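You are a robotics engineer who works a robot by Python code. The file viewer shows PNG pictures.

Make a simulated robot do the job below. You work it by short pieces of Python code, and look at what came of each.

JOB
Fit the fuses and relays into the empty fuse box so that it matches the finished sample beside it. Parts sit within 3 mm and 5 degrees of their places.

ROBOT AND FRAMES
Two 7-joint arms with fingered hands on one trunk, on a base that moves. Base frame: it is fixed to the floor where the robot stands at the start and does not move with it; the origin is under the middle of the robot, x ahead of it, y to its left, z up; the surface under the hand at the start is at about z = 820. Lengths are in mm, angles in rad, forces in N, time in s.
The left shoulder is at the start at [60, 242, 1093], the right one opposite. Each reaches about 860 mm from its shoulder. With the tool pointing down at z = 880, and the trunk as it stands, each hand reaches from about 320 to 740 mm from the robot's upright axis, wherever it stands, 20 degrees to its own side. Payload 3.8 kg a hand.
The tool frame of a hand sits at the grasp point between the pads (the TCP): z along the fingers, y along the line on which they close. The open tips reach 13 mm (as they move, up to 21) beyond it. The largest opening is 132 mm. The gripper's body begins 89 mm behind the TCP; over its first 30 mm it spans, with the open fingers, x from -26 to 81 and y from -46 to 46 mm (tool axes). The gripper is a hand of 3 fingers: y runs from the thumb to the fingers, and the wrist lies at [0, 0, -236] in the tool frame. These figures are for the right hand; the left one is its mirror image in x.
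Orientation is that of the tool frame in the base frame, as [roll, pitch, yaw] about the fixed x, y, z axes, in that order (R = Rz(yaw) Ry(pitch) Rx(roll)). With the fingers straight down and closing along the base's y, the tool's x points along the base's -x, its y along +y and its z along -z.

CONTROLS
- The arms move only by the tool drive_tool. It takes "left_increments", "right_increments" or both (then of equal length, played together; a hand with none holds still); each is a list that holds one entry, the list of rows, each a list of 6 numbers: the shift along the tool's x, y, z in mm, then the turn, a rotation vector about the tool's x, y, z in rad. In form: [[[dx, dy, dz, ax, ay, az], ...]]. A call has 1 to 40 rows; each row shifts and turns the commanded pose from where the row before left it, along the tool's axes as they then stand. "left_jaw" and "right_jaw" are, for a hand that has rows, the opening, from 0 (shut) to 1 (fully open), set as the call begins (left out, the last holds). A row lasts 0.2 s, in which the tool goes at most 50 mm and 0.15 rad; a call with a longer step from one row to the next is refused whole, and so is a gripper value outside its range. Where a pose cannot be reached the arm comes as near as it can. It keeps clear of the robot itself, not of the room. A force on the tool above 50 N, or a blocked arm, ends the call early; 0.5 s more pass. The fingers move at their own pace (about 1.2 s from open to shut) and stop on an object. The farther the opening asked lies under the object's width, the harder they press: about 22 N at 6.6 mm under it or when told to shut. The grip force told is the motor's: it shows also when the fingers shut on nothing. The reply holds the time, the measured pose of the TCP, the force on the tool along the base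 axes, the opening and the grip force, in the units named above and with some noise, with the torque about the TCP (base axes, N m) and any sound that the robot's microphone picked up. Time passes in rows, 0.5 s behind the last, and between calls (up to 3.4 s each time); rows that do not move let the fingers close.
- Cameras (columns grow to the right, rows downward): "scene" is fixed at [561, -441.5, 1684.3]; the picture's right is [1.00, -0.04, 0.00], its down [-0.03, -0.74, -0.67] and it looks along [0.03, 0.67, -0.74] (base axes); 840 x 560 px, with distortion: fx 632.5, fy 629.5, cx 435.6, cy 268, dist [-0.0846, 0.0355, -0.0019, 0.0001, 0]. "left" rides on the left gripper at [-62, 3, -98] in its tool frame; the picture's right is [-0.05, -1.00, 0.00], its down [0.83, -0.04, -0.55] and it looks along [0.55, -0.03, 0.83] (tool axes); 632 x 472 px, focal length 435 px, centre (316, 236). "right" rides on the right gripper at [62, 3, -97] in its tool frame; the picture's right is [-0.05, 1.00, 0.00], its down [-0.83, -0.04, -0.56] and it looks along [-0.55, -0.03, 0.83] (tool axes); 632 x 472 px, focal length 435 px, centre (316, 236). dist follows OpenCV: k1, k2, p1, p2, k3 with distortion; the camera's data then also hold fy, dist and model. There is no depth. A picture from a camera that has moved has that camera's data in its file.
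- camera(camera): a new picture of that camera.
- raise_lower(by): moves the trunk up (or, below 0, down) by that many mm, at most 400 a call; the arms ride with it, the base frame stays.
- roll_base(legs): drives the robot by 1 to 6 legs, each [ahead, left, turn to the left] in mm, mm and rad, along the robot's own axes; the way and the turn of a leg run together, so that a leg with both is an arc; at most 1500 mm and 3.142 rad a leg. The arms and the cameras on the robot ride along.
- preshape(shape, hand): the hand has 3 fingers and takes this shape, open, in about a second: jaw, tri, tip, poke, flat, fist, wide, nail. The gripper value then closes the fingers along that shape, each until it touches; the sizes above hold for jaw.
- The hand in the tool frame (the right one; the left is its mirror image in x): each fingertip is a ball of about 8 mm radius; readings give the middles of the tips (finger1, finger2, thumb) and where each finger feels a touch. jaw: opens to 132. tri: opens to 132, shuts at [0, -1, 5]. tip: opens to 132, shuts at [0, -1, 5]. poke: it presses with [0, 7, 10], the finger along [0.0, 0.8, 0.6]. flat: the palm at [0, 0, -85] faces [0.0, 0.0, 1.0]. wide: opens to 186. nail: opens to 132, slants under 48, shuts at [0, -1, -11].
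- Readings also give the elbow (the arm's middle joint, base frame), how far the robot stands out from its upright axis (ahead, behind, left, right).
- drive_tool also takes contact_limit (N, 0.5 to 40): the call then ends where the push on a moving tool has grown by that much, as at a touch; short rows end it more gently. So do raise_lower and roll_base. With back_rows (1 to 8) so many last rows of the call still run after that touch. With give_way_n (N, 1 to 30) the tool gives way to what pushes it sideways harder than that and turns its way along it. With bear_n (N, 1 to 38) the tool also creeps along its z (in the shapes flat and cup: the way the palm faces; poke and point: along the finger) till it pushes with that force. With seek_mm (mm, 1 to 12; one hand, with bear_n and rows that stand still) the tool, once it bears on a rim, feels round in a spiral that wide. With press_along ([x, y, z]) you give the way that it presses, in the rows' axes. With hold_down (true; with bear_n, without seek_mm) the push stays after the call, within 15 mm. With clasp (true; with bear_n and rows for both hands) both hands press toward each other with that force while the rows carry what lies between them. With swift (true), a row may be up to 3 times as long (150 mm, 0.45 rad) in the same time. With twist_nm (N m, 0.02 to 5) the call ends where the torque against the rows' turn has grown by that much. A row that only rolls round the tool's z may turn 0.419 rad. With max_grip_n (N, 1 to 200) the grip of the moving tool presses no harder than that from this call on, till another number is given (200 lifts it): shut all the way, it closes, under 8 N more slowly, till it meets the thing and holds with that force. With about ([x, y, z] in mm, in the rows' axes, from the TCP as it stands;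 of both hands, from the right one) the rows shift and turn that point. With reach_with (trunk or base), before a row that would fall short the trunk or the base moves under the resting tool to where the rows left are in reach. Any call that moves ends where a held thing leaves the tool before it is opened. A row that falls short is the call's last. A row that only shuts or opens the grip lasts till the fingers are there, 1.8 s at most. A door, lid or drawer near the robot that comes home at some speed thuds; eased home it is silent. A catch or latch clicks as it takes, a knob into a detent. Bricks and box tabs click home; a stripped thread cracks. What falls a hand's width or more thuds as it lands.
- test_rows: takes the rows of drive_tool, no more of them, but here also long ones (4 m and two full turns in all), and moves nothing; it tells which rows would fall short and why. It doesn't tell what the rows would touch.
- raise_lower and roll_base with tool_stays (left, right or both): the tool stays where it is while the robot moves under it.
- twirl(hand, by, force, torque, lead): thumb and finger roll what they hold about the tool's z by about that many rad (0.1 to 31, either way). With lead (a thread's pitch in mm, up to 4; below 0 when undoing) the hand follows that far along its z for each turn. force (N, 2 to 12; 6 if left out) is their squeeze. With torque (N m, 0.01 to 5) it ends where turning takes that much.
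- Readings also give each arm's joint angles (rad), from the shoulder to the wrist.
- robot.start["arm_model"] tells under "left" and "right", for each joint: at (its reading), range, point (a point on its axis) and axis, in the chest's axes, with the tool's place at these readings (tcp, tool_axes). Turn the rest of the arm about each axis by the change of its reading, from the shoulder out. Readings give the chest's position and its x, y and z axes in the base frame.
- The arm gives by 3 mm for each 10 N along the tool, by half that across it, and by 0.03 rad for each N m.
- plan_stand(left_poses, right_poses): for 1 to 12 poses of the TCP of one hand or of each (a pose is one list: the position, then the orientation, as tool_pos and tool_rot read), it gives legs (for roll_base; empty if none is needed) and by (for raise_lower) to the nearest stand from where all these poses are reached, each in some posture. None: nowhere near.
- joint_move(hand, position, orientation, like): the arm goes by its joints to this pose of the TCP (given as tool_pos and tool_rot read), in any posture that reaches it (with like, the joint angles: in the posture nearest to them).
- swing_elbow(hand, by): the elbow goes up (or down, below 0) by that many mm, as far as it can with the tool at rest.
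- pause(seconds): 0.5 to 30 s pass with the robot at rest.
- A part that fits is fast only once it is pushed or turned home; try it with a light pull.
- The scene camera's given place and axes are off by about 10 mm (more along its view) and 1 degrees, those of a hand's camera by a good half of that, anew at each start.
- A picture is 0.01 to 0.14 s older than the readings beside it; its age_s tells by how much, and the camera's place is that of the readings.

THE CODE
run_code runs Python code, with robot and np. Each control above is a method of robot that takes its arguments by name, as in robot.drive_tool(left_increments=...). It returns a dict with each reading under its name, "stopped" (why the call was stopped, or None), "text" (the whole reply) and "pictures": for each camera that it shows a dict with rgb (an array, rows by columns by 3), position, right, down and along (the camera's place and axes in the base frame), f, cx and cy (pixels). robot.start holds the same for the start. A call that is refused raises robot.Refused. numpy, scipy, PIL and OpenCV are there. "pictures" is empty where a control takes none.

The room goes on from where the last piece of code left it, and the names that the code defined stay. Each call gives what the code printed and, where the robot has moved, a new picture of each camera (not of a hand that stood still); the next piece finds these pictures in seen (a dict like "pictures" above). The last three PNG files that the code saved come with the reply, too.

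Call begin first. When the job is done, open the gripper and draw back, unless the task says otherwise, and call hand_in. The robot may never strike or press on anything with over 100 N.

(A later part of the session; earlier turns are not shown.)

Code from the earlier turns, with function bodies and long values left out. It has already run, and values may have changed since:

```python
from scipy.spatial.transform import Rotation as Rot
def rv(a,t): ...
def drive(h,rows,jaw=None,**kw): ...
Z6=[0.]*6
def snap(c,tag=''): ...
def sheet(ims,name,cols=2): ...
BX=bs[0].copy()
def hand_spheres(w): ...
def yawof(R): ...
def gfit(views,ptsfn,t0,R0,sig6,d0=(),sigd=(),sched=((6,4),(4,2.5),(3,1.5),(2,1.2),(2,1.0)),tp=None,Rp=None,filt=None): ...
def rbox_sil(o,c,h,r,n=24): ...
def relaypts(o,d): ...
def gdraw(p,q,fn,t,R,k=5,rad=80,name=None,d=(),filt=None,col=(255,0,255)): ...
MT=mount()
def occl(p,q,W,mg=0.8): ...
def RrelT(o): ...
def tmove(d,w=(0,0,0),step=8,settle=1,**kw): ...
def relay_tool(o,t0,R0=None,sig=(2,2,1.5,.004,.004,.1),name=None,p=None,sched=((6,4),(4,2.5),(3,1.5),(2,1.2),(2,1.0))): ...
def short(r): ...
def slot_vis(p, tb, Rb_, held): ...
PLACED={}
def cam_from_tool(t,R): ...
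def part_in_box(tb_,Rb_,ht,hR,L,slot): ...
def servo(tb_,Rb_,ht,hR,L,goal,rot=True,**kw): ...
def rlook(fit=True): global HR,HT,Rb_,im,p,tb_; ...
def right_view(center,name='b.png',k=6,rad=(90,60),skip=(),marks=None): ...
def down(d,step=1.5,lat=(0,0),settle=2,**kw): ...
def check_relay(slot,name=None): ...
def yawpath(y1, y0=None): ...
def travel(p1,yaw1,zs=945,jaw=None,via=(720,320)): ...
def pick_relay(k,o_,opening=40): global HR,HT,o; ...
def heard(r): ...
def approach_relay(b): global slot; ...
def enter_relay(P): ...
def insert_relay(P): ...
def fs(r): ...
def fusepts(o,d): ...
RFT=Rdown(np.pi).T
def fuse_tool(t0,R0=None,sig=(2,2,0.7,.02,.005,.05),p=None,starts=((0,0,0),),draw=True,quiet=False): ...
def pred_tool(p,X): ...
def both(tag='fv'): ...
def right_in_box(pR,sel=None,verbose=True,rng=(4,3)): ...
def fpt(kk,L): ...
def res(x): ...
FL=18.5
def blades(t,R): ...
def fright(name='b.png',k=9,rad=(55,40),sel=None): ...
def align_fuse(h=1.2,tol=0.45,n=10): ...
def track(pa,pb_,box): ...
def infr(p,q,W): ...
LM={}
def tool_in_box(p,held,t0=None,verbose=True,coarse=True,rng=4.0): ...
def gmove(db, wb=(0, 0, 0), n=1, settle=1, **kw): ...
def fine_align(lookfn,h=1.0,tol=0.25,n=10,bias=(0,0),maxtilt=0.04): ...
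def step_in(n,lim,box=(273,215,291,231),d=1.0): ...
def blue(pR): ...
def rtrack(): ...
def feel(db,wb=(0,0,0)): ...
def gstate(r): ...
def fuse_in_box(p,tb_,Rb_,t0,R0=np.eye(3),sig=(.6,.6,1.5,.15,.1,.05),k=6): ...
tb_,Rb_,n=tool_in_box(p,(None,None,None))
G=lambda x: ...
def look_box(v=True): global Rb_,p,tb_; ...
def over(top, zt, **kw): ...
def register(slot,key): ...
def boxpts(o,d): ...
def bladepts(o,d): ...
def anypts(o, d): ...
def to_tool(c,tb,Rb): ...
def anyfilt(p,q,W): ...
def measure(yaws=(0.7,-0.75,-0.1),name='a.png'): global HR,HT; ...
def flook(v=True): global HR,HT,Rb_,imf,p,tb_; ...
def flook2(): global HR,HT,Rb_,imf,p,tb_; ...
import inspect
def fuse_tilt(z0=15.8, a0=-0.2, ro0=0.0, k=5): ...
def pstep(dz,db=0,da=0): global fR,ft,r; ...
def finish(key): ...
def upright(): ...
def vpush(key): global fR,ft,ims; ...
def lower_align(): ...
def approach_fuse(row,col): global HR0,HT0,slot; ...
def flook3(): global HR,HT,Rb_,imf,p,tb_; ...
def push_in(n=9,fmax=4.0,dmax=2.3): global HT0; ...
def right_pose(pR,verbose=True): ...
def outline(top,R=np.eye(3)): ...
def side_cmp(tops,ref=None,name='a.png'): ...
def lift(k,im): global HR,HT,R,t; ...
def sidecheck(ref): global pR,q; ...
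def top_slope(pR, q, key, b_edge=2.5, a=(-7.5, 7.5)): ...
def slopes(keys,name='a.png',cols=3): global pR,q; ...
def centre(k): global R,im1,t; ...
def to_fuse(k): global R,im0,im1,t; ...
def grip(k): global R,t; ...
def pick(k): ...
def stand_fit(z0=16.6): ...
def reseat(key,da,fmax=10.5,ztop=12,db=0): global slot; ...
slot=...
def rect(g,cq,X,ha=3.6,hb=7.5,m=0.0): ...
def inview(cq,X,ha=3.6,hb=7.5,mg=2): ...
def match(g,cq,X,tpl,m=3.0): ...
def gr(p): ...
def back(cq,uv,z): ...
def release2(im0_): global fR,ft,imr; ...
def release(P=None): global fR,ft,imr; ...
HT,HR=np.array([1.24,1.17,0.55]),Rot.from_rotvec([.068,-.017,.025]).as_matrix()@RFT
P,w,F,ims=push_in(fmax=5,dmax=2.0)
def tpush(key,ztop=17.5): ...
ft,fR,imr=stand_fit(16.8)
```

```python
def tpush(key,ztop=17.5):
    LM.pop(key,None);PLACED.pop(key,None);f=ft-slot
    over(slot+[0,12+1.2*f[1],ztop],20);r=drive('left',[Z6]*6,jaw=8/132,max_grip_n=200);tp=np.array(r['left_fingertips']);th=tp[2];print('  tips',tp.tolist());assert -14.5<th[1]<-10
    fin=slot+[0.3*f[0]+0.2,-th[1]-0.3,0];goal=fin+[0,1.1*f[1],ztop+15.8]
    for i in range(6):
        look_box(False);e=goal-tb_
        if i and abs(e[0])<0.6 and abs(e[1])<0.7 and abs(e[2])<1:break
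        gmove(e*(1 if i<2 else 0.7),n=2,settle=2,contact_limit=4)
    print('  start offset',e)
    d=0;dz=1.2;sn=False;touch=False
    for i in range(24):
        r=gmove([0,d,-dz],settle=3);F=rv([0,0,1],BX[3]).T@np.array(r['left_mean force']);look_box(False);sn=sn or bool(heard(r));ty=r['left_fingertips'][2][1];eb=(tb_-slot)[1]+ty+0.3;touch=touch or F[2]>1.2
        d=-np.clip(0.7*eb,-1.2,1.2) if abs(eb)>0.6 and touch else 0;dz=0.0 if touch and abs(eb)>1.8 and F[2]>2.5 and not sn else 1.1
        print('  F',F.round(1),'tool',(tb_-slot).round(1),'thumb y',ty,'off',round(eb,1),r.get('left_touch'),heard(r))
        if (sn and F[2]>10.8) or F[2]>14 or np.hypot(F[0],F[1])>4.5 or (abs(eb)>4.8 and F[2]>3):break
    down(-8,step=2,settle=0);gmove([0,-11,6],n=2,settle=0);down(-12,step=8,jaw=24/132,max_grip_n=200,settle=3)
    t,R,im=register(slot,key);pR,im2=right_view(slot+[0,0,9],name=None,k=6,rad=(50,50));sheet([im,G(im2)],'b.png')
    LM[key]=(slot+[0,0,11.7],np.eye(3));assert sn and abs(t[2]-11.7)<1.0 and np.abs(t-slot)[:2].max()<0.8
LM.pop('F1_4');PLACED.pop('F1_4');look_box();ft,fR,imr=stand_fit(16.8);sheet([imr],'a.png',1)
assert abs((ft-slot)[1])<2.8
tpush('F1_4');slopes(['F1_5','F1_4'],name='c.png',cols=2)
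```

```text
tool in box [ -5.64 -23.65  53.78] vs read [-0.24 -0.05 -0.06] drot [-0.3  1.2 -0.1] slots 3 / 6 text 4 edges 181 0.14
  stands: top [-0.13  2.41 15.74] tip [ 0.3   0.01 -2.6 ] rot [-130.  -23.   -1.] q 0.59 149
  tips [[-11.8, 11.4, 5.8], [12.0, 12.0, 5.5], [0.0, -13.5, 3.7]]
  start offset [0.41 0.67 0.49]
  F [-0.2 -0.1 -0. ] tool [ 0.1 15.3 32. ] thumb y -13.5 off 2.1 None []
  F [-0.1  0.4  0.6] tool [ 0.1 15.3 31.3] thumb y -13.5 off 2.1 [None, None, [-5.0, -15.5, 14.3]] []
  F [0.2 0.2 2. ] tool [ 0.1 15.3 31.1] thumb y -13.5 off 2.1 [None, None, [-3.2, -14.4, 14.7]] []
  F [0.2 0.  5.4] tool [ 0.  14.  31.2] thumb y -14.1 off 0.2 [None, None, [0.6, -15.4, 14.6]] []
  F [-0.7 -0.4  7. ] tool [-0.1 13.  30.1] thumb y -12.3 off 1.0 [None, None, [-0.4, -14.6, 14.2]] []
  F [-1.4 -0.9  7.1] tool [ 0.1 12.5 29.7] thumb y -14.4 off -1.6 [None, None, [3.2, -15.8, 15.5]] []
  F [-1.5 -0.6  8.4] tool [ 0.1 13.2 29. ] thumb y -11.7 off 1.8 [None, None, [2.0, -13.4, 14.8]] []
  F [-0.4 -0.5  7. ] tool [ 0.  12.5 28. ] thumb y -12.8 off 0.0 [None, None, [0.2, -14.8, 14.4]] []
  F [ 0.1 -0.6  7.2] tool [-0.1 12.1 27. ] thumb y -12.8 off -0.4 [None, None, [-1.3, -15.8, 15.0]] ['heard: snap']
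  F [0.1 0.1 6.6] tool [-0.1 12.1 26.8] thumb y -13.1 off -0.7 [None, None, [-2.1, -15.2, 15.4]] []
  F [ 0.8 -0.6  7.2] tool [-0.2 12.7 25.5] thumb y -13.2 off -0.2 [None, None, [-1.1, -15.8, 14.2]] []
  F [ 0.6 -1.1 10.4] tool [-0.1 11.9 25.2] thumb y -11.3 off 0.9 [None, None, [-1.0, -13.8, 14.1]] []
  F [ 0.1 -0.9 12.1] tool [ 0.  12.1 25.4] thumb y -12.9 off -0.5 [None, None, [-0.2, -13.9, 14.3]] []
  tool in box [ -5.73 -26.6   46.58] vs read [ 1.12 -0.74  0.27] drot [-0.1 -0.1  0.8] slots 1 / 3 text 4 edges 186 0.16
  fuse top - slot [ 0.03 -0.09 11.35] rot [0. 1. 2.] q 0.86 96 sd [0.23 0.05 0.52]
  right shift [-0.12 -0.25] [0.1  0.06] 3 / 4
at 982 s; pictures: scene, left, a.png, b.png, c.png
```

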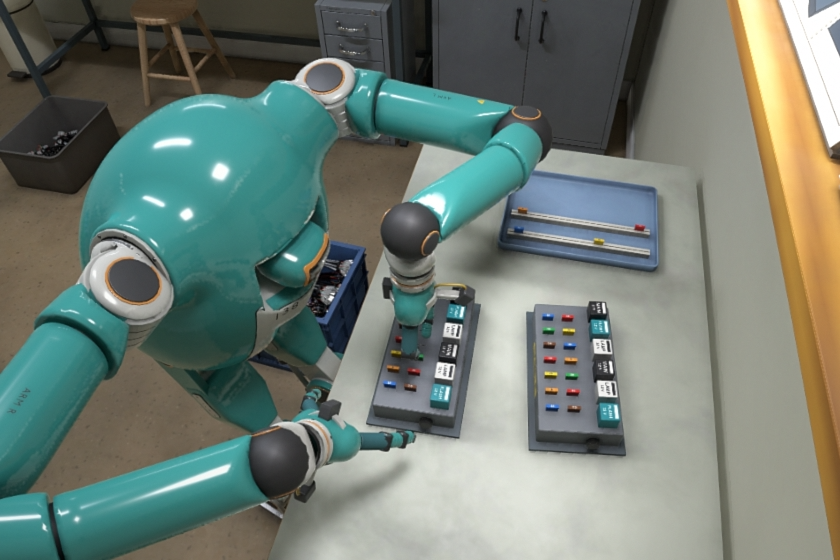

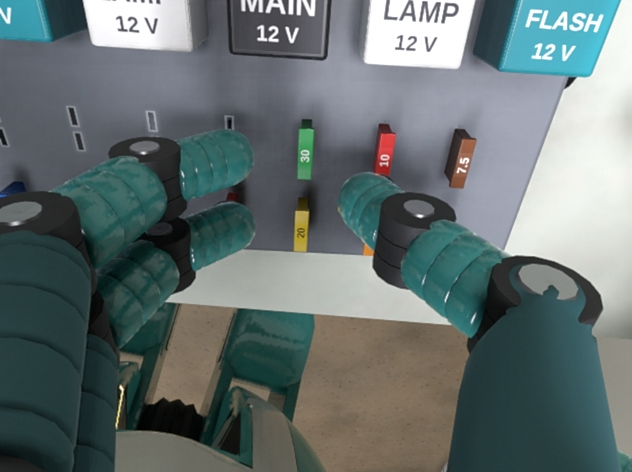

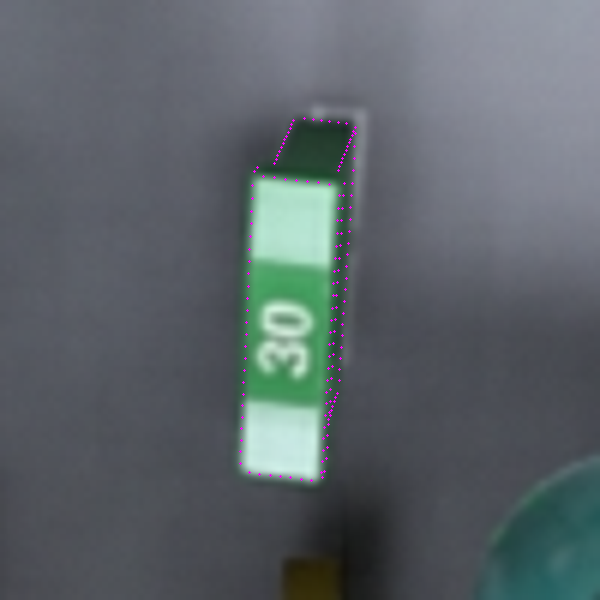

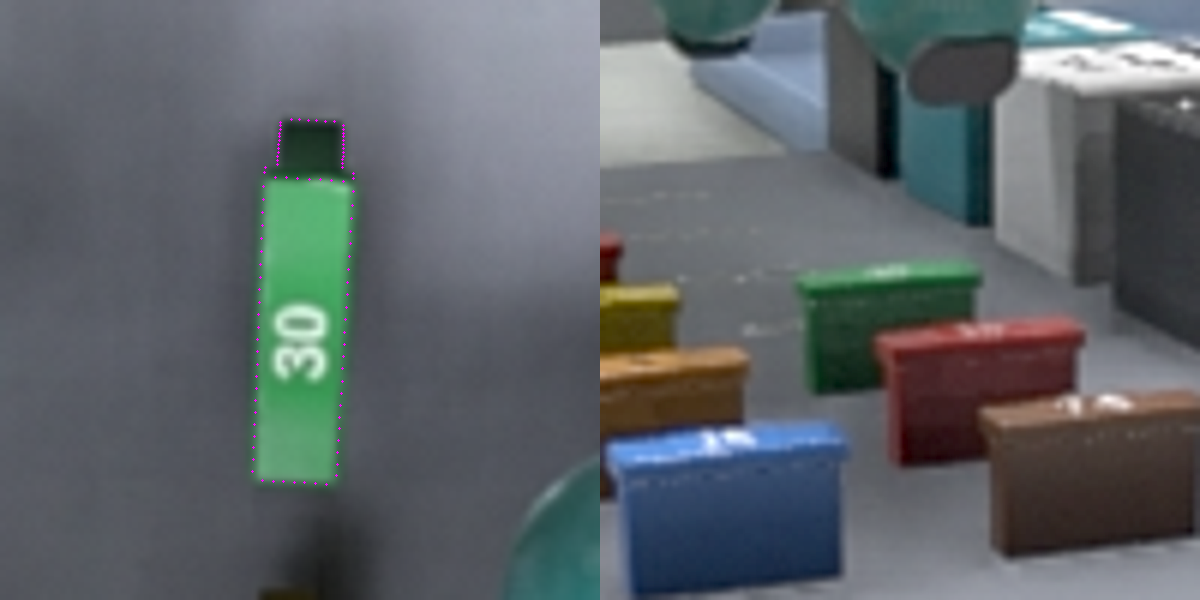

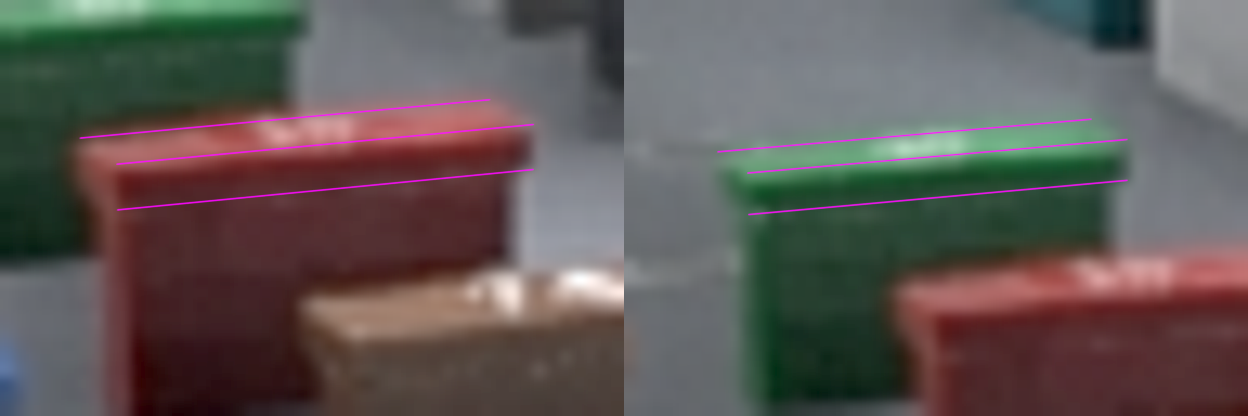

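```python
s_=inspect.getsource(tpush)
s_=s_.replace("fin=slot+[0.3*f[0]+0.2,-th[1]-0.3,0]","tys=[-13.0,th[1]];fin=slot+[0.3*f[0]+0.2,-np.mean(tys)+1.2,0]").replace("eb=(tb_-slot)[1]+ty+0.3;","tys.append(ty);eb=(tb_-slot)[1]+np.mean(tys[-4:])-1.2;").replace("slot+[0,12+1.2*f[1],ztop]","slot+[0,14+1.1*f[1],ztop]").replace("gmove([0,-11,6]","gmove([0,-13,6]")
exec(s_);TPS=s_
pick('o1');measure()
```

```text
fuse in tool [ 1.94  0.07 28.27] rot mrad [ 3. -2.  2.] q 0.59 96 tip [ 1.91  0.01 46.77] sd [0.26 0.06 0.52] [11.  5.  8.]
  fuse in tool [ 1.48  0.82 12.52] rot mrad [-8. -2. -8.] q 0.68 98 tip [ 1.45  0.97 31.02] sd [0.26 0.05 0.5 ] [10.  5.  6.]
  fuse in tool [ 1.42 -0.34  0.35] rot mrad [-9. -2. -9.] q 0.61 98 tip [ 1.39 -0.16 18.85] sd [0.29 0.05 0.49] [10.  5.  6.]
  fuse in tool [ 1.43 -0.57  1.5 ] rot mrad [-9. -2. -9.] q 0.69 98 tip [ 1.41 -0.4  20.  ] sd [0.28 0.04 0.49] [10.  5.  6.]
  fuse in tool [1.57 0.42 1.36] rot mrad [-11.  -2.  -9.] q 0.65 98 tip [ 1.54  0.62 19.86] sd [0.28 0.04 0.49] [10.  5.  6.]
  fuse in tool [ 0.66 -0.26  1.93] rot mrad [-8.  0. -9.] q 0.67 98 tip [ 0.67 -0.1  20.43] sd [0.27 0.05 0.47] [10.  5.  6.]
[[-10.0, 2.9, 2.5], [9.0, 2.8, 3.8], [-0.3, -1.6, 3.9]] 4.8
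  fuse in tool [0.98 1.67 1.73] rot mrad [58.  2.  5.] q 0.6 89 tip [ 1.03  0.59 20.2 ] sd [0.35 0.06 0.62] [19. 16. 10.]
[[-9.5, 2.4, 2.6], [7.7, 2.8, 5.0], [-0.2, -2.6, 3.4]] 3.3
  fuse in tool [0.76 1.64 1.5 ] rot mrad [95. -5. 51.] q 0.58 99 tip [ 0.72 -0.11 19.91] sd [0.33 0.08 0.59] [11. 14. 10.]
  tool in box [-45.61 -71.38  54.71] vs read [0.93 0.17 0.12] drot [ 0.   0.8 -0.9] slots 0 / 0 text 0 edges 294 0.18
  right shift [0. 0.] [0.05 0.  ] 4 / 4
  tool in box [-47.81 -72.52  57.16] vs read [ 0.11 -0.53 -0.61] drot [ 0.4 -0.8 -1.7] slots 1 / 1 text 0 edges 230 0.18
  right shift [0. 0.] [0.06 0.  ] 3 / 4
  tool in box [-45.17 -72.02  54.65] vs read [-0.36 -0.35 -0.06] drot [-1.2 -1.1  0.5] slots 1 / 3 text 0 edges 404 0.26
  right shift [0.12 0.  ] [0.06 0.  ] 3 / 4
  fuse in tool [0.3  1.52 1.49] rot mrad [ 75.  -7. 111.] q 0.54 97 tip [ 0.24  0.12 19.93] sd [0.25 0.07 0.43] [11.  8.  9.]
  MEASURED [-0.83  1.41 -0.44] [ 83. -11. 111.] tip [-0.96 -0.14 18.  ] q 0.47 144
at 1001 s; pictures: scene, left, b.png, a.png
```

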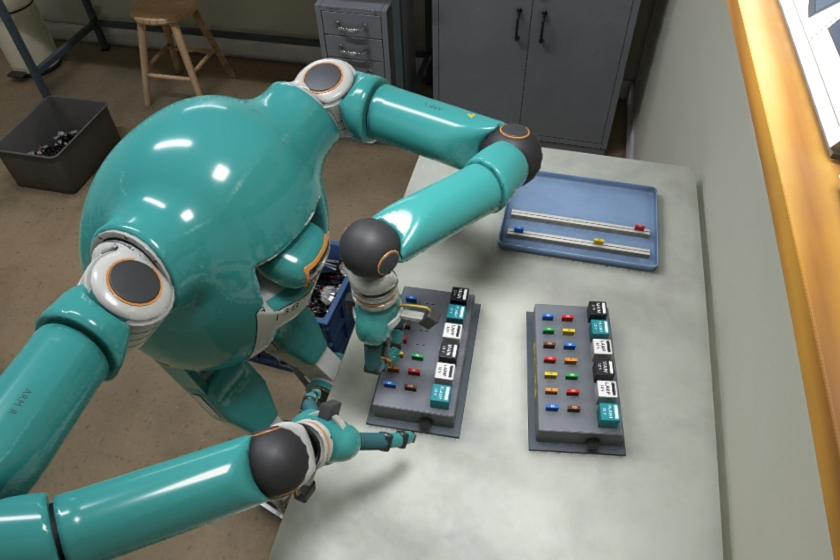

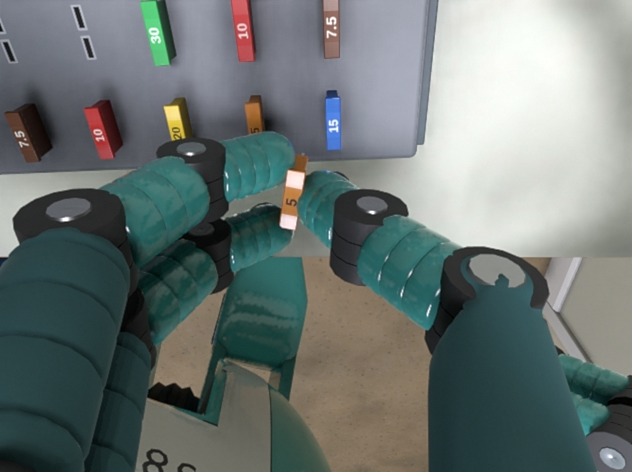

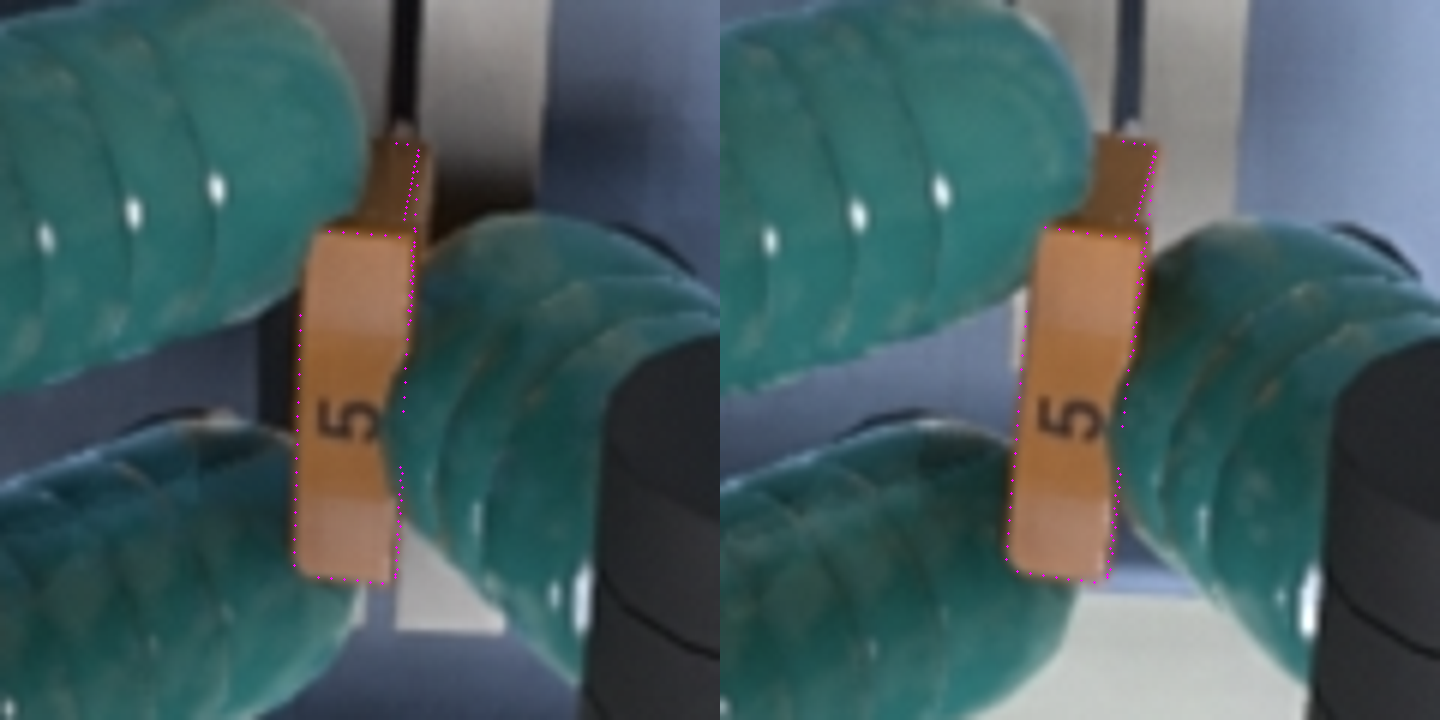

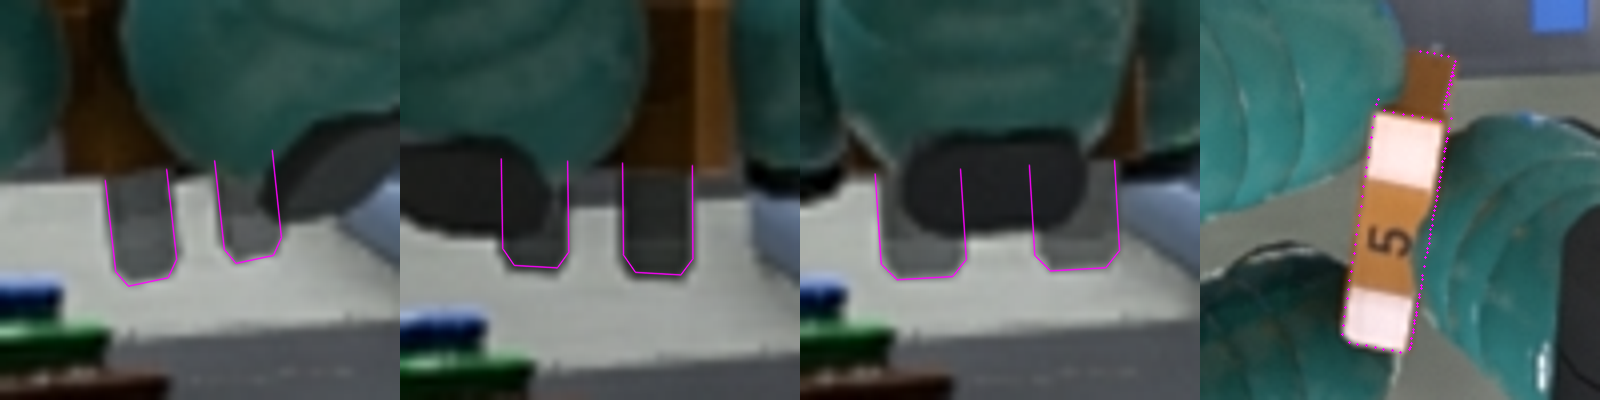

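```python
HT0,HR0=HT.copy(),HR.copy()
r=robot.pause(seconds=1.0);g=r['left_grasp_force'];print(g,r['left_touch'])
if g<4.4:r=drive('left',[Z6]*2,jaw=0,max_grip_n=max(3,round(g-0.3,1)))
slot=np.array([-6,0,0.]);flook(False);r=robot.pause(seconds=1.5);print(r['left_grasp_force'],r['left_touch']);flook(False)
assert np.abs(Rot.from_matrix(HR@HR0.T).as_rotvec()).max()<0.04 and np.abs(HT-HT0).max()<0.6
P=approach_fuse(1,3)
assert np.abs(P-slot)[:2].max()<0.6
P,w,F,ims=push_in(fmax=5,dmax=2.0)
sheet(ims[-3:],'b.png',3);sidecheck('F1_4')
```

```text
3.8 [[-11.1, 2.0, 2.3], [7.5, 4.0, 4.3], [-1.0, -2.9, 2.4]]
  TIP [-38.22 -72.53  36.83] rot [ -77.  -12. -204.] | hand drift [ 0.   -0.39 -0.02] [ -8.  -0. -10.] q 0.43 slots 1 e 0.27
2.9 [[-10.2, 1.9, 2.3], [7.5, 3.4, 4.3], [-0.8, -2.2, 3.7]]
  TIP [-38.22 -72.51  36.8 ] rot [ -75.  -11. -206.] | hand drift [-0.01 -0.43 -0.03] [-10.  -0.  -8.] q 0.43 slots 1 e 0.27
  tool in box [-8.65 -0.29 33.7 ] vs read [ 0.61 -1.03  1.02] drot [-1.4  4.1 -0.5] slots 5 / 5 text 3 edges 192 0.13
  TIP [-2.01  0.85 15.72] rot [ 2. 11. -4.] | hand drift [-0.09  0.07  0.01] [ 0. -0.  5.] q 0.45 slots 8 e 0.13
  tool in box [-8.65 -0.29 33.7 ] vs read [ 0.61 -1.03  1.02] drot [-1.4  4.1 -0.5] slots 5 / 5 text 3 edges 192 0.14
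  TIP [-2.02  0.86 15.72] rot [ 2. 11. -4.] | hand drift [-0.09  0.07  0.01] [-0. -0.  6.] q 0.45 slots 8 e 0.14
  tool in box [-5.4  -1.69 27.32] vs read [ 0.3  -1.05  1.1 ] drot [-1.5  4.9 -0.7] slots 3 / 3 text 3 edges 160 0.13
  TIP [ 1.21 -0.73  9.35] rot [-7. 11. -4.] | hand drift [-0.08  0.05  0.  ] [9. 1. 5.] q 0.57 slots 6 e 0.13
  TIP [-0.13  0.74  3.48] rot [ -8.  10. -41.] | hand drift [-0.45  0.46  0.04] [ 9. -3. 41.] q 0.43 slots 6 e 0.13
  TIP [ 0.13 -0.49  1.2 ] rot [-7.  8.  2.] | hand drift [-0.47  0.53  0.05] [ 8. -4. 44.] q 0.61 slots 6 e 0.11
  TIP [-0.12  0.07  0.61] rot [15. 11. -0.] | hand drift [-0.37  0.41  0.04] [10. -4. 45.] q 0.42 slots 6 e 0.1
  TIP [-0.18  0.13  1.65] rot [14. 12. -7.] | hand drift [-0.4   0.43  0.04] [10. -4. 52.] q 0.63 slots 5 e 0.1
  TOP [ 0.1 -0.5 17.7] TIP [-0.2 -0.  -0.8] rot [25. 14. 39.] | drift [ 0.  -0.6  1.5] q 0.11 tool [-1.  -1.5 18.7] F [ 0.1 -0.2 -0.2] [] 
  TOP [ 0.1 -1.1 16.4] TIP [-0.1 -0.6 -2.1] rot [23. 11. -4.] | drift [ 0.1 -1.2  1.7] q 0.1 tool [-1.  -1.6 17.7] F [-0.1 -0.4  0.4] [] 
  right shift [ 0.   -0.12] [0.12 0.06] 3 / 4
at 1011 s; pictures: scene, left, b.png, a.png
```

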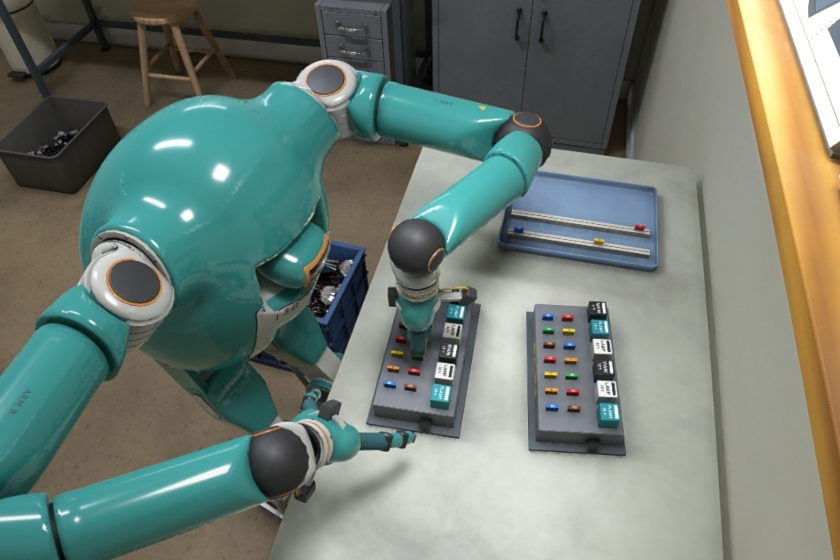

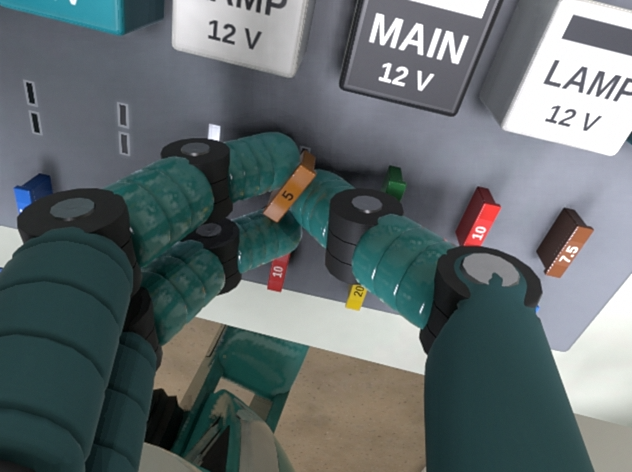

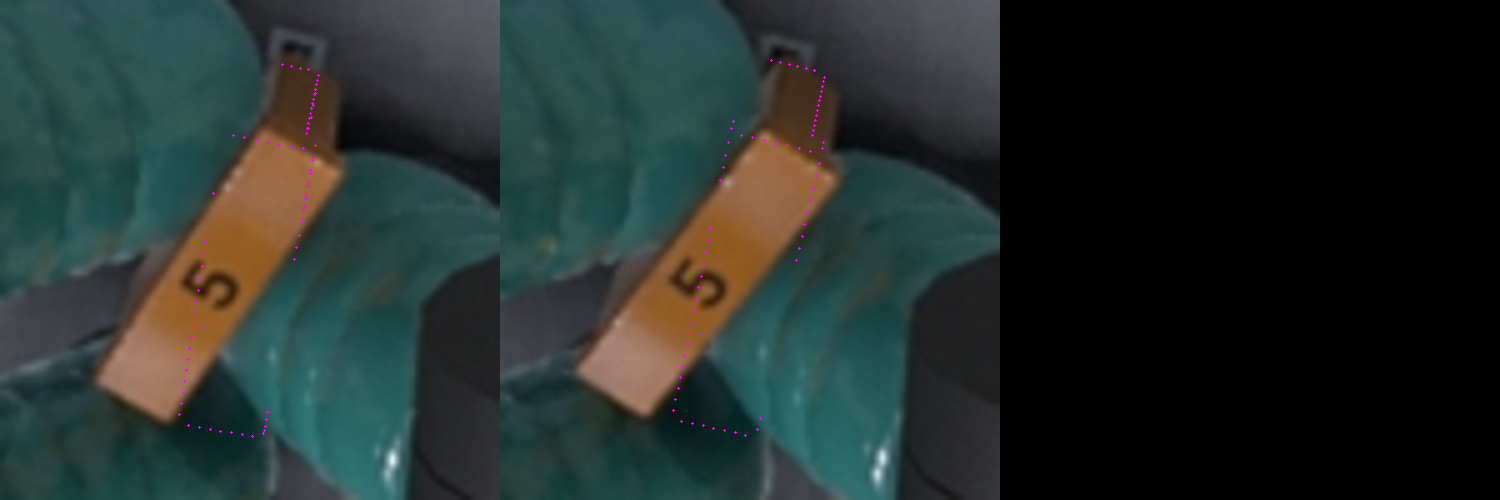

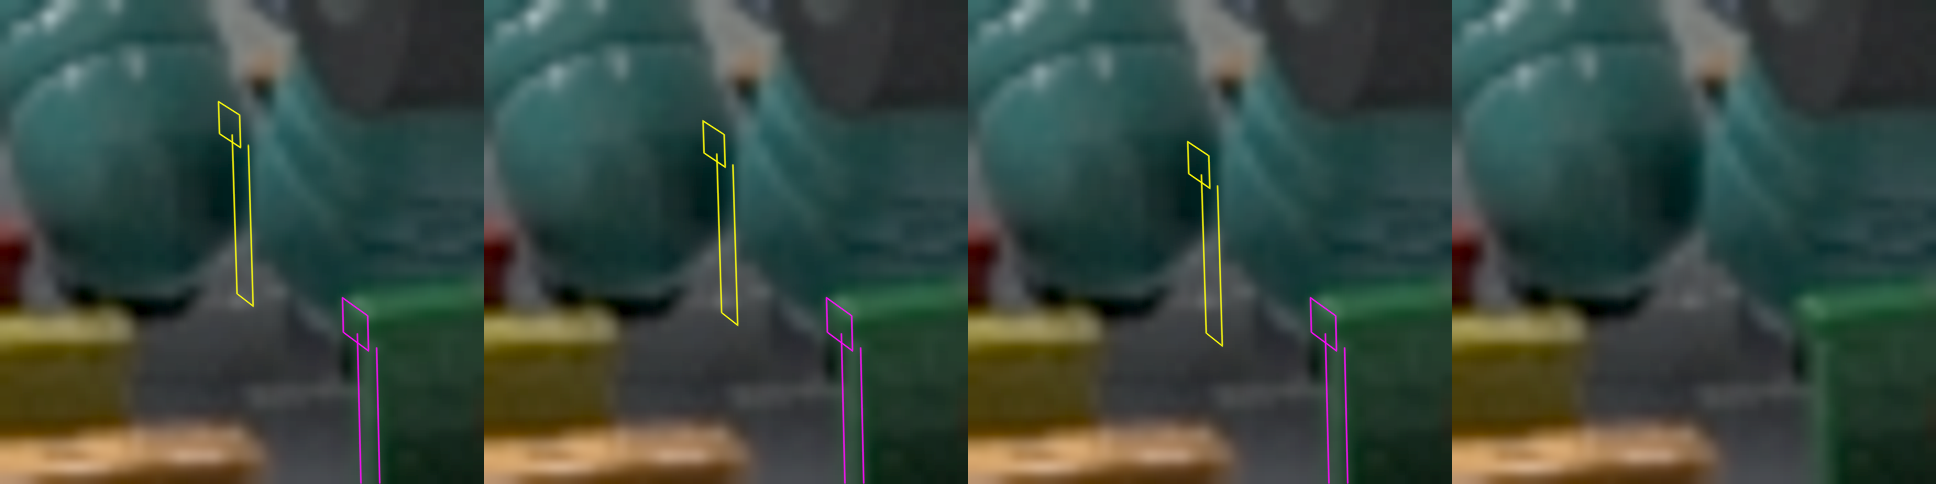

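```python
r=down(-3,step=1.5,settle=1);print(r['left_grasp_force'],r['left_touch'],r['left_fingertips'])
r=down(-12,step=4,settle=3);print(r['left_grasp_force'],r['left_touch'],r['left_fingertips'])
def wide_fit(p,xs=(-1,-3,-5),ys=(1,3),yaws=(0.45,0.6,0.75),z=0.5,rolls=(0,0.1)):
    res=[]
    for x in xs:
        for y in ys:
            for yw in yaws:
                for ro in rolls:
                    R0=Rot.from_rotvec([0,0,yw]).as_matrix()@rv([1,0,0],ro)@RFT
                    o_=gfit([(p,MT)],fusepts,np.array([x,y,z],float),R0,(2,2,1.0,.15,.1,.15),filt=lambda p,q,W:occl(p,q,W,0.3),sched=((7,4),(4,2.5),(2.5,1.5),(2,1.0)))
                    res.append((o_[3]['q']*min(1,o_[3]['n']/90),o_))
    res.sort(key=lambda x:-x[0])
    for s,o_ in res[:4]:print(round(s,2),o_[0],(Rot.from_matrix(o_[1]@RFT.T).as_rotvec()*1000).round(0),o_[3]['n'])
    return res[0][1][:2]
p=snap('left','fu');t,R=wide_fit(p)
sheet([gdraw(p,MT,fusepts,t,R,k=7,rad=55,filt=lambda p,q,W:occl(p,q,W,0.3))],'a.png',1)
```

```text
2.8 [[-7.9, 2.0, 4.6], [5.2, 3.8, 1.7], [-4.1, 0.2, 4.1]] [[-11.9, 7.8, 5.0], [12.5, 4.9, 4.7], [-0.9, -6.5, 4.1]]
2.7 [[-8.0, 2.0, 3.8], [4.6, 3.8, 2.3], [-4.0, 0.0, 3.7]] [[-11.9, 7.8, 5.0], [12.5, 4.9, 4.7], [-0.9, -6.5, 4.1]]
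0.72 [-2.65  3.17  0.26] [ 94.  -5. 648.] 97
0.72 [-2.6   3.16  0.37] [ 95.  -5. 647.] 96
0.71 [-2.64  3.17  0.28] [ 94.  -5. 649.] 98
0.71 [-2.53  3.16  0.51] [ 96.  -6. 647.] 97
at 1013 s; pictures: scene, left, a.png
```

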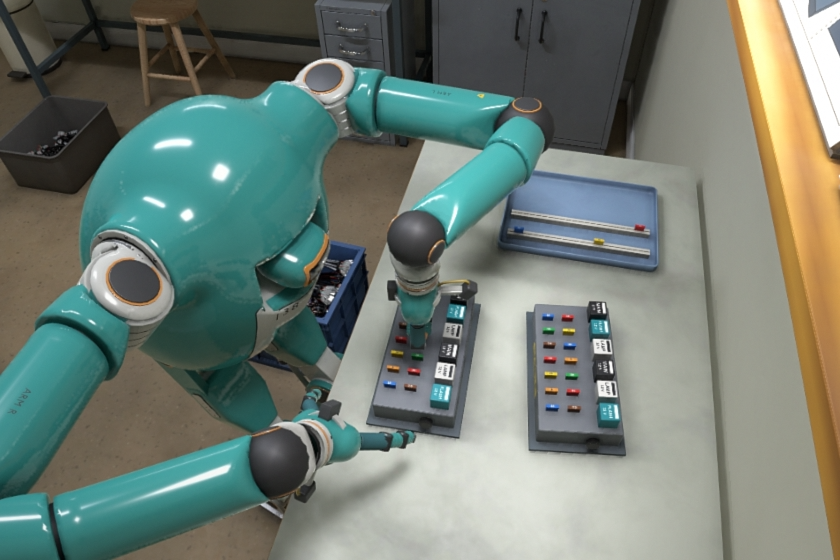

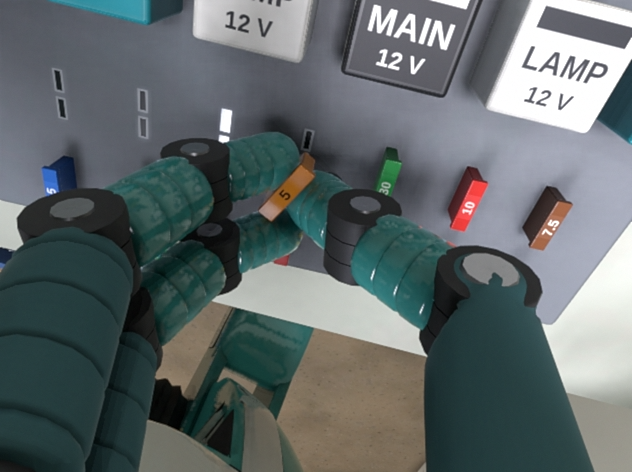

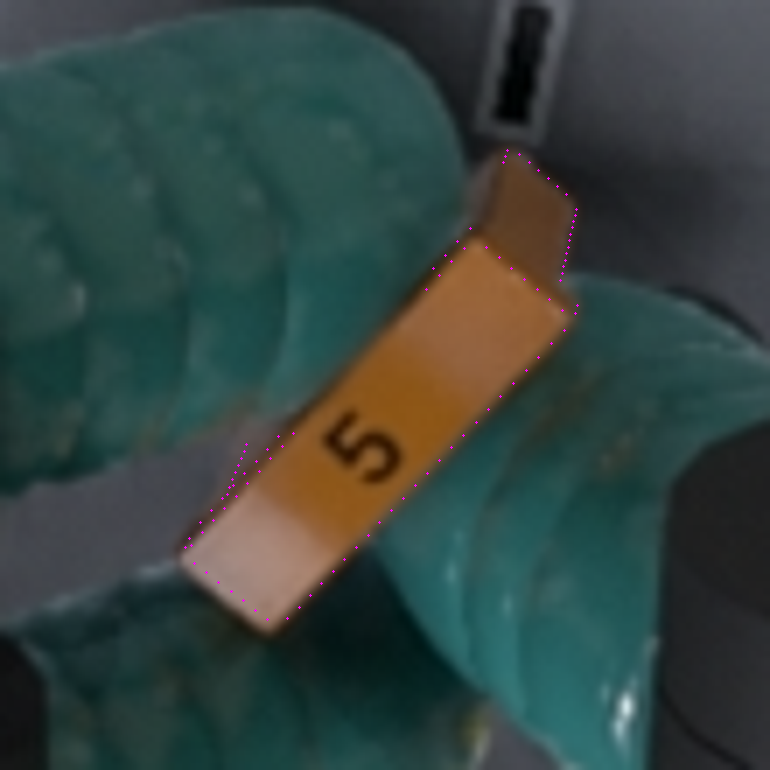

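```python
HT,HR=t,R
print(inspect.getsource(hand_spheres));print(hand_spheres(-3).round(1))
down(-20,step=7)
# yaws chosen so that the fuse (not the hand) is seen at about +0.7, -0.75 and -0.1 rad
print(Rot.from_matrix(HR.T).as_euler('xyz'))
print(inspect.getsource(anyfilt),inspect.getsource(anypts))
```

```text
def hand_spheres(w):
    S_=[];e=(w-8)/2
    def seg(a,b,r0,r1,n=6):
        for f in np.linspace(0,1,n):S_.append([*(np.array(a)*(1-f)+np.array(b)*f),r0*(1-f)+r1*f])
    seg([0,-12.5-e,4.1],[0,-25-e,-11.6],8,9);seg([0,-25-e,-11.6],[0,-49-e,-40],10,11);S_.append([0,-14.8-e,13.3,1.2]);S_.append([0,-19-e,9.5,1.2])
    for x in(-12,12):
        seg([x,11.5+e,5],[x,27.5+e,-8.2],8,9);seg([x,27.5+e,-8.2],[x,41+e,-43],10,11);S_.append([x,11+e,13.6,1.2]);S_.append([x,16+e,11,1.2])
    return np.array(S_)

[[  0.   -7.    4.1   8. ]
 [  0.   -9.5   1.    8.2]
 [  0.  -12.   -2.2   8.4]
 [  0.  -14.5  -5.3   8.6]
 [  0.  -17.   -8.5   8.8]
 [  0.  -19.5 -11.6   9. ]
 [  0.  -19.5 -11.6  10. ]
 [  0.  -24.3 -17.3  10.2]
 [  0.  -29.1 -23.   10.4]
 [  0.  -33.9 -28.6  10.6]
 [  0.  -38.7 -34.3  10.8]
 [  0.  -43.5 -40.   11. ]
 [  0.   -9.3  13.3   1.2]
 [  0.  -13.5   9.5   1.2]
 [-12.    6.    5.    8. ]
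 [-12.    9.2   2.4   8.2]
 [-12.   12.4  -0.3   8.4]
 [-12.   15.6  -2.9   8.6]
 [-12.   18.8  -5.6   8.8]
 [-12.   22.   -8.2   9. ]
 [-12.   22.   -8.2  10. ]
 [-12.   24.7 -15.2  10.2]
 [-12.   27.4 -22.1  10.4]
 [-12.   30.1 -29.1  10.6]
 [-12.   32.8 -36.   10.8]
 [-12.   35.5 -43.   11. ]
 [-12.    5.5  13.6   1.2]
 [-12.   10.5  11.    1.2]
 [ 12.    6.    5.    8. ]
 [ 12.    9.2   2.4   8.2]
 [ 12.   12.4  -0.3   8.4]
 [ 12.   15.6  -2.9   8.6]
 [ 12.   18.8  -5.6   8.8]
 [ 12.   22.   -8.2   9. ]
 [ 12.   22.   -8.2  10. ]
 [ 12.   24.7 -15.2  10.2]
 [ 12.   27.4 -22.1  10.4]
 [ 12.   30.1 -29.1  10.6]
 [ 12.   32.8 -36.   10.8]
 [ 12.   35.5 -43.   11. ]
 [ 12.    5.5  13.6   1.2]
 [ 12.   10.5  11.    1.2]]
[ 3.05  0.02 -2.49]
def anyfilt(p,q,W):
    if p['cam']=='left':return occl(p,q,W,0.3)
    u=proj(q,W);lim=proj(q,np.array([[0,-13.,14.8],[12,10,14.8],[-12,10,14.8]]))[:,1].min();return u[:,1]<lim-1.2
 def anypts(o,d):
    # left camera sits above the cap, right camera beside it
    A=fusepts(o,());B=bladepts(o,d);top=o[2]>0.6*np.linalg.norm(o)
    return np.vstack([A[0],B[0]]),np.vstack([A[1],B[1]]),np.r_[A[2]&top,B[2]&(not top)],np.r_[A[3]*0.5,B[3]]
at 1014 s; pictures: scene, left
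```

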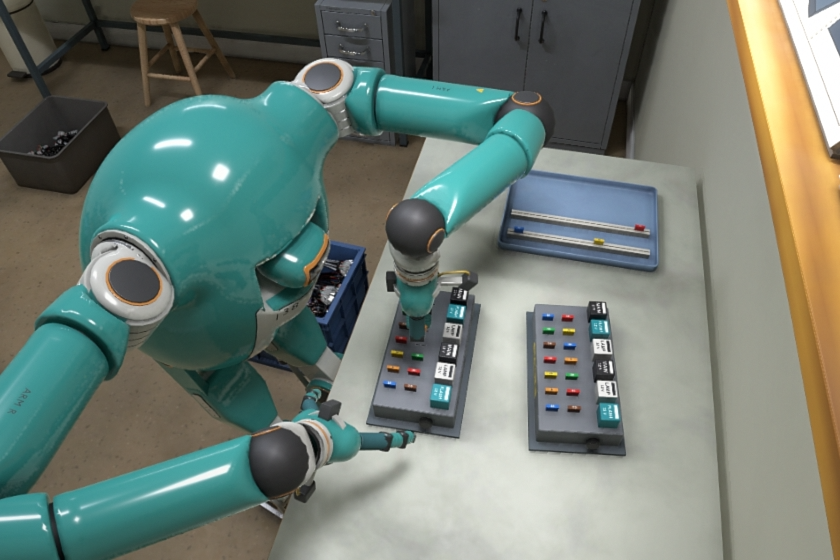

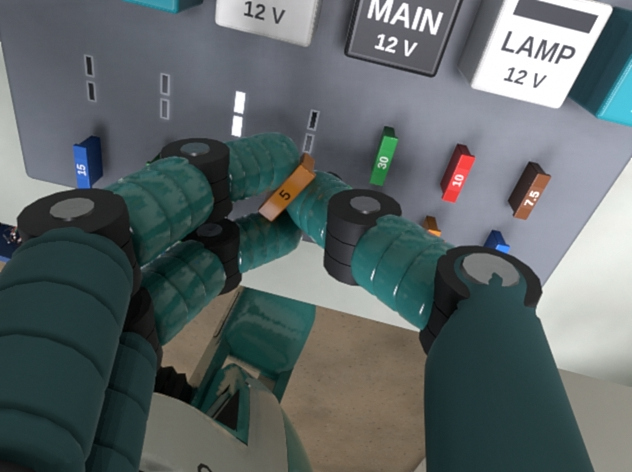

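```python
def links(tp):
    L={}
    def seg(a,b,r0,r1,n=14):return [[*(np.array(a)*(1-f)+np.array(b)*f),r0*(1-f)+r1*f] for f in np.linspace(0,1,n)]
    y=tp[2][1];L['thumb']=np.array(seg([0,y,4.1],[0,y-12.5,-11.6],8,9)+seg([0,y-12.5,-11.6],[0,y-36.5,-40],10,11)+[[x,y-2.3,13.3,1.2] for x in(-5,0,5)]+[[x,y-6.5,9.5,1.2] for x in(-5,0,5)])
    for i,x in enumerate((-12,12)):
        y=tp[i][1];L['f%d'%(i+1)]=np.array(seg([x,y,5],[x,y+16,-8.2],8,9)+seg([x,y+16,-8.2],[x,y+29.5,-43],10,11)+[[x+u,y-0.5,13.6,1.2] for u in(-5,0,5)]+[[x+u,y+4.5,11,1.2] for u in(-5,0,5)])
    return L
def clearance(ht,hR,tp,depth,wb=(0,0,0),sl=(-6,0,0)):
    Rn=Rot.from_rotvec(wb).as_matrix()@hR.T;tn=np.array(sl)+[0,0,-depth]-Rn@(ht+hR@[0,0,-FL]);out=[]
    for k_,S_ in links(tp).items():
        X=S_[:,:3]@Rn.T+tn;best=[((X[:,2]-S_[:,3]).min(),'top')]
        for kk,(c,h) in PLACED.items():
            best.append(((np.linalg.norm(np.maximum(np.abs(X-c)-h,0),axis=1)-S_[:,3]).min(),kk))
        best.sort();out.append((k_,[(round(a,1),b) for a,b in best[:2]]))
    print('depth',depth,wb,'tool',tn.round(1),out)
tp=[[-11.9,7.8,5.0],[12.5,4.9,4.7],[-0.9,-6.5,4.1]];ht=HT-[0.8,0,1.1]
for d_,wb in ((0,(0,0,0)),(1.5,(0,0,0)),(1.5,(0.08,0,0)),(1.5,(0.08,0.04,0)),(1.5,(-0.08,0,0)),(1.5,(0,0.04,0))):clearance(ht,HR,tp,d_,wb)
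```

```text
depth 0 (0, 0, 0) tool [-6.9 -4.5 17.3] [('thumb', [(np.float64(1.9), 'top'), (np.float64(4.6), 'F1_4')]), ('f1', [(np.float64(3.4), 'top'), (np.float64(13.8), 'F0_2')]), ('f2', [(np.float64(-0.3), 'F0_3'), (np.float64(2.5), 'top')])]
depth 1.5 (0, 0, 0) tool [-6.9 -4.5 15.8] [('thumb', [(np.float64(0.4), 'top'), (np.float64(3.7), 'F1_4')]), ('f1', [(np.float64(1.9), 'top'), (np.float64(12.8), 'F0_2')]), ('f2', [(np.float64(-1.3), 'F0_3'), (np.float64(1.0), 'top')])]
depth 1.5 (0.08, 0, 0) tool [-6.9 -5.9 15.4] [('thumb', [(np.float64(-0.6), 'top'), (np.float64(1.5), 'F1_4')]), ('f1', [(np.float64(2.4), 'top'), (np.float64(14.4), 'F0_2')]), ('f2', [(np.float64(-1.2), 'F0_3'), (np.float64(0.2), 'top')])]
depth 1.5 (0.08, 0.04, 0) tool [-6.2 -5.9 15.4] [('thumb', [(np.float64(-0.6), 'top'), (np.float64(1.2), 'F1_4')]), ('f1', [(np.float64(2.4), 'top'), (np.float64(15.3), 'F0_2')]), ('f2', [(np.float64(-0.3), 'F0_3'), (np.float64(0.9), 'top')])]
depth 1.5 (-0.08, 0, 0) tool [-6.9 -3.1 16.1] [('thumb', [(np.float64(1.3), 'top'), (np.float64(5.8), 'F1_4')]), ('f1', [(np.float64(1.1), 'top'), (np.float64(11.4), 'F0_2')]), ('f2', [(np.float64(-1.2), 'F0_3'), (np.float64(1.6), 'top')])]
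depth 1.5 (0, 0.04, 0) tool [-6.2 -4.5 15.8] [('thumb', [(np.float64(0.4), 'top'), (np.float64(3.4), 'F1_4')]), ('f1', [(np.float64(1.8), 'top'), (np.float64(13.8), 'F0_2')]), ('f2', [(np.float64(-0.3), 'F0_3'), (np.float64(1.6), 'top')])]
at 1014 s; pictures: none, as the robot has not moved
```

```python
clearance(ht,HR,tp,1.5,(0,0.07,0))
r=drive('left',[Z6]*8,jaw=0,max_grip_n=7);print(r['left_grasp_force'],r['left_touch'],r['left_fingertips'])
r=robot.pause(seconds=1.5);print(r['left_grasp_force'],r['left_touch'],r['left_fingertips'])
p=snap('left','fu');HT,HR=wide_fit(p,xs=(-2.2,),ys=(3,),yaws=(0.6,0.7),z=1.0)
measure(yaws=(1.1,-0.15,0.55))
```

```text
depth 1.5 (0, 0.07, 0) tool [-5.7 -4.5 15.8] [('thumb', [(np.float64(0.1), 'top'), (np.float64(3.3), 'F1_4')]), ('f1', [(np.float64(1.6), 'top'), (np.float64(14.5), 'F0_2')]), ('f2', [(np.float64(0.4), 'F0_3'), (np.float64(1.9), 'top')])]
2.9 [[-8.3, 1.4, 4.3], [5.0, 3.8, 2.7], [-4.3, -0.6, 4.0]] [[-11.9, 7.8, 5.0], [12.5, 4.9, 4.7], [-0.9, -6.5, 4.1]]
3.1 [[-9.0, 2.3, 4.7], [4.8, 3.4, 3.2], [-4.1, 0.5, 4.0]] [[-11.9, 7.8, 5.0], [12.5, 4.9, 4.7], [-0.9, -6.5, 4.1]]
0.56 [-2.2   3.43  0.84] [ 89.  60. 677.] 89
0.54 [-2.18  3.43  0.88] [ 87.  61. 678.] 89
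0.54 [-2.19  3.46  0.89] [201.  93. 670.] 91
0.52 [-2.21  3.4   0.81] [ 38.  43. 680.] 89
  tool in box [-44.86 -72.22  57.26] vs read [ 1.11  0.47 -1.01] drot [-1.  -4.1 -2.1] slots 0 / 0 text 0 edges 272 0.21
  right shift [ 0.   -0.12] [0.16 0.16] 4 / 4
  tool in box [-46.21 -71.58  56.44] vs read [ 0.49 -1.15 -0.02] drot [1.  0.1 0.2] slots 2 / 3 text 0 edges 407 0.18
  right shift [0.12 0.  ] [0.06 0.  ] 3 / 4
  tool in box [-46.04 -71.97  56.43] vs read [ 1.44  0.54 -0.7 ] drot [ 0.7 -0.1  1.2] slots 0 / 0 text 0 edges 318 0.16
  right shift [0. 0.] [0.11 0.05] 4 / 4
  fuse in tool [-2.83  2.91  0.8 ] rot mrad [ 70.  51. 663.] q 0.63 92 tip [-1.54  2.   19.24] sd [0.18 0.11 0.48] [17.  9.  8.]
  MEASURED [-3.58  3.   -0.9 ] [ 71.  45. 665.] tip [-2.39  2.05 17.54] q 0.51 117
at 1024 s; pictures: scene, left, a.png
```

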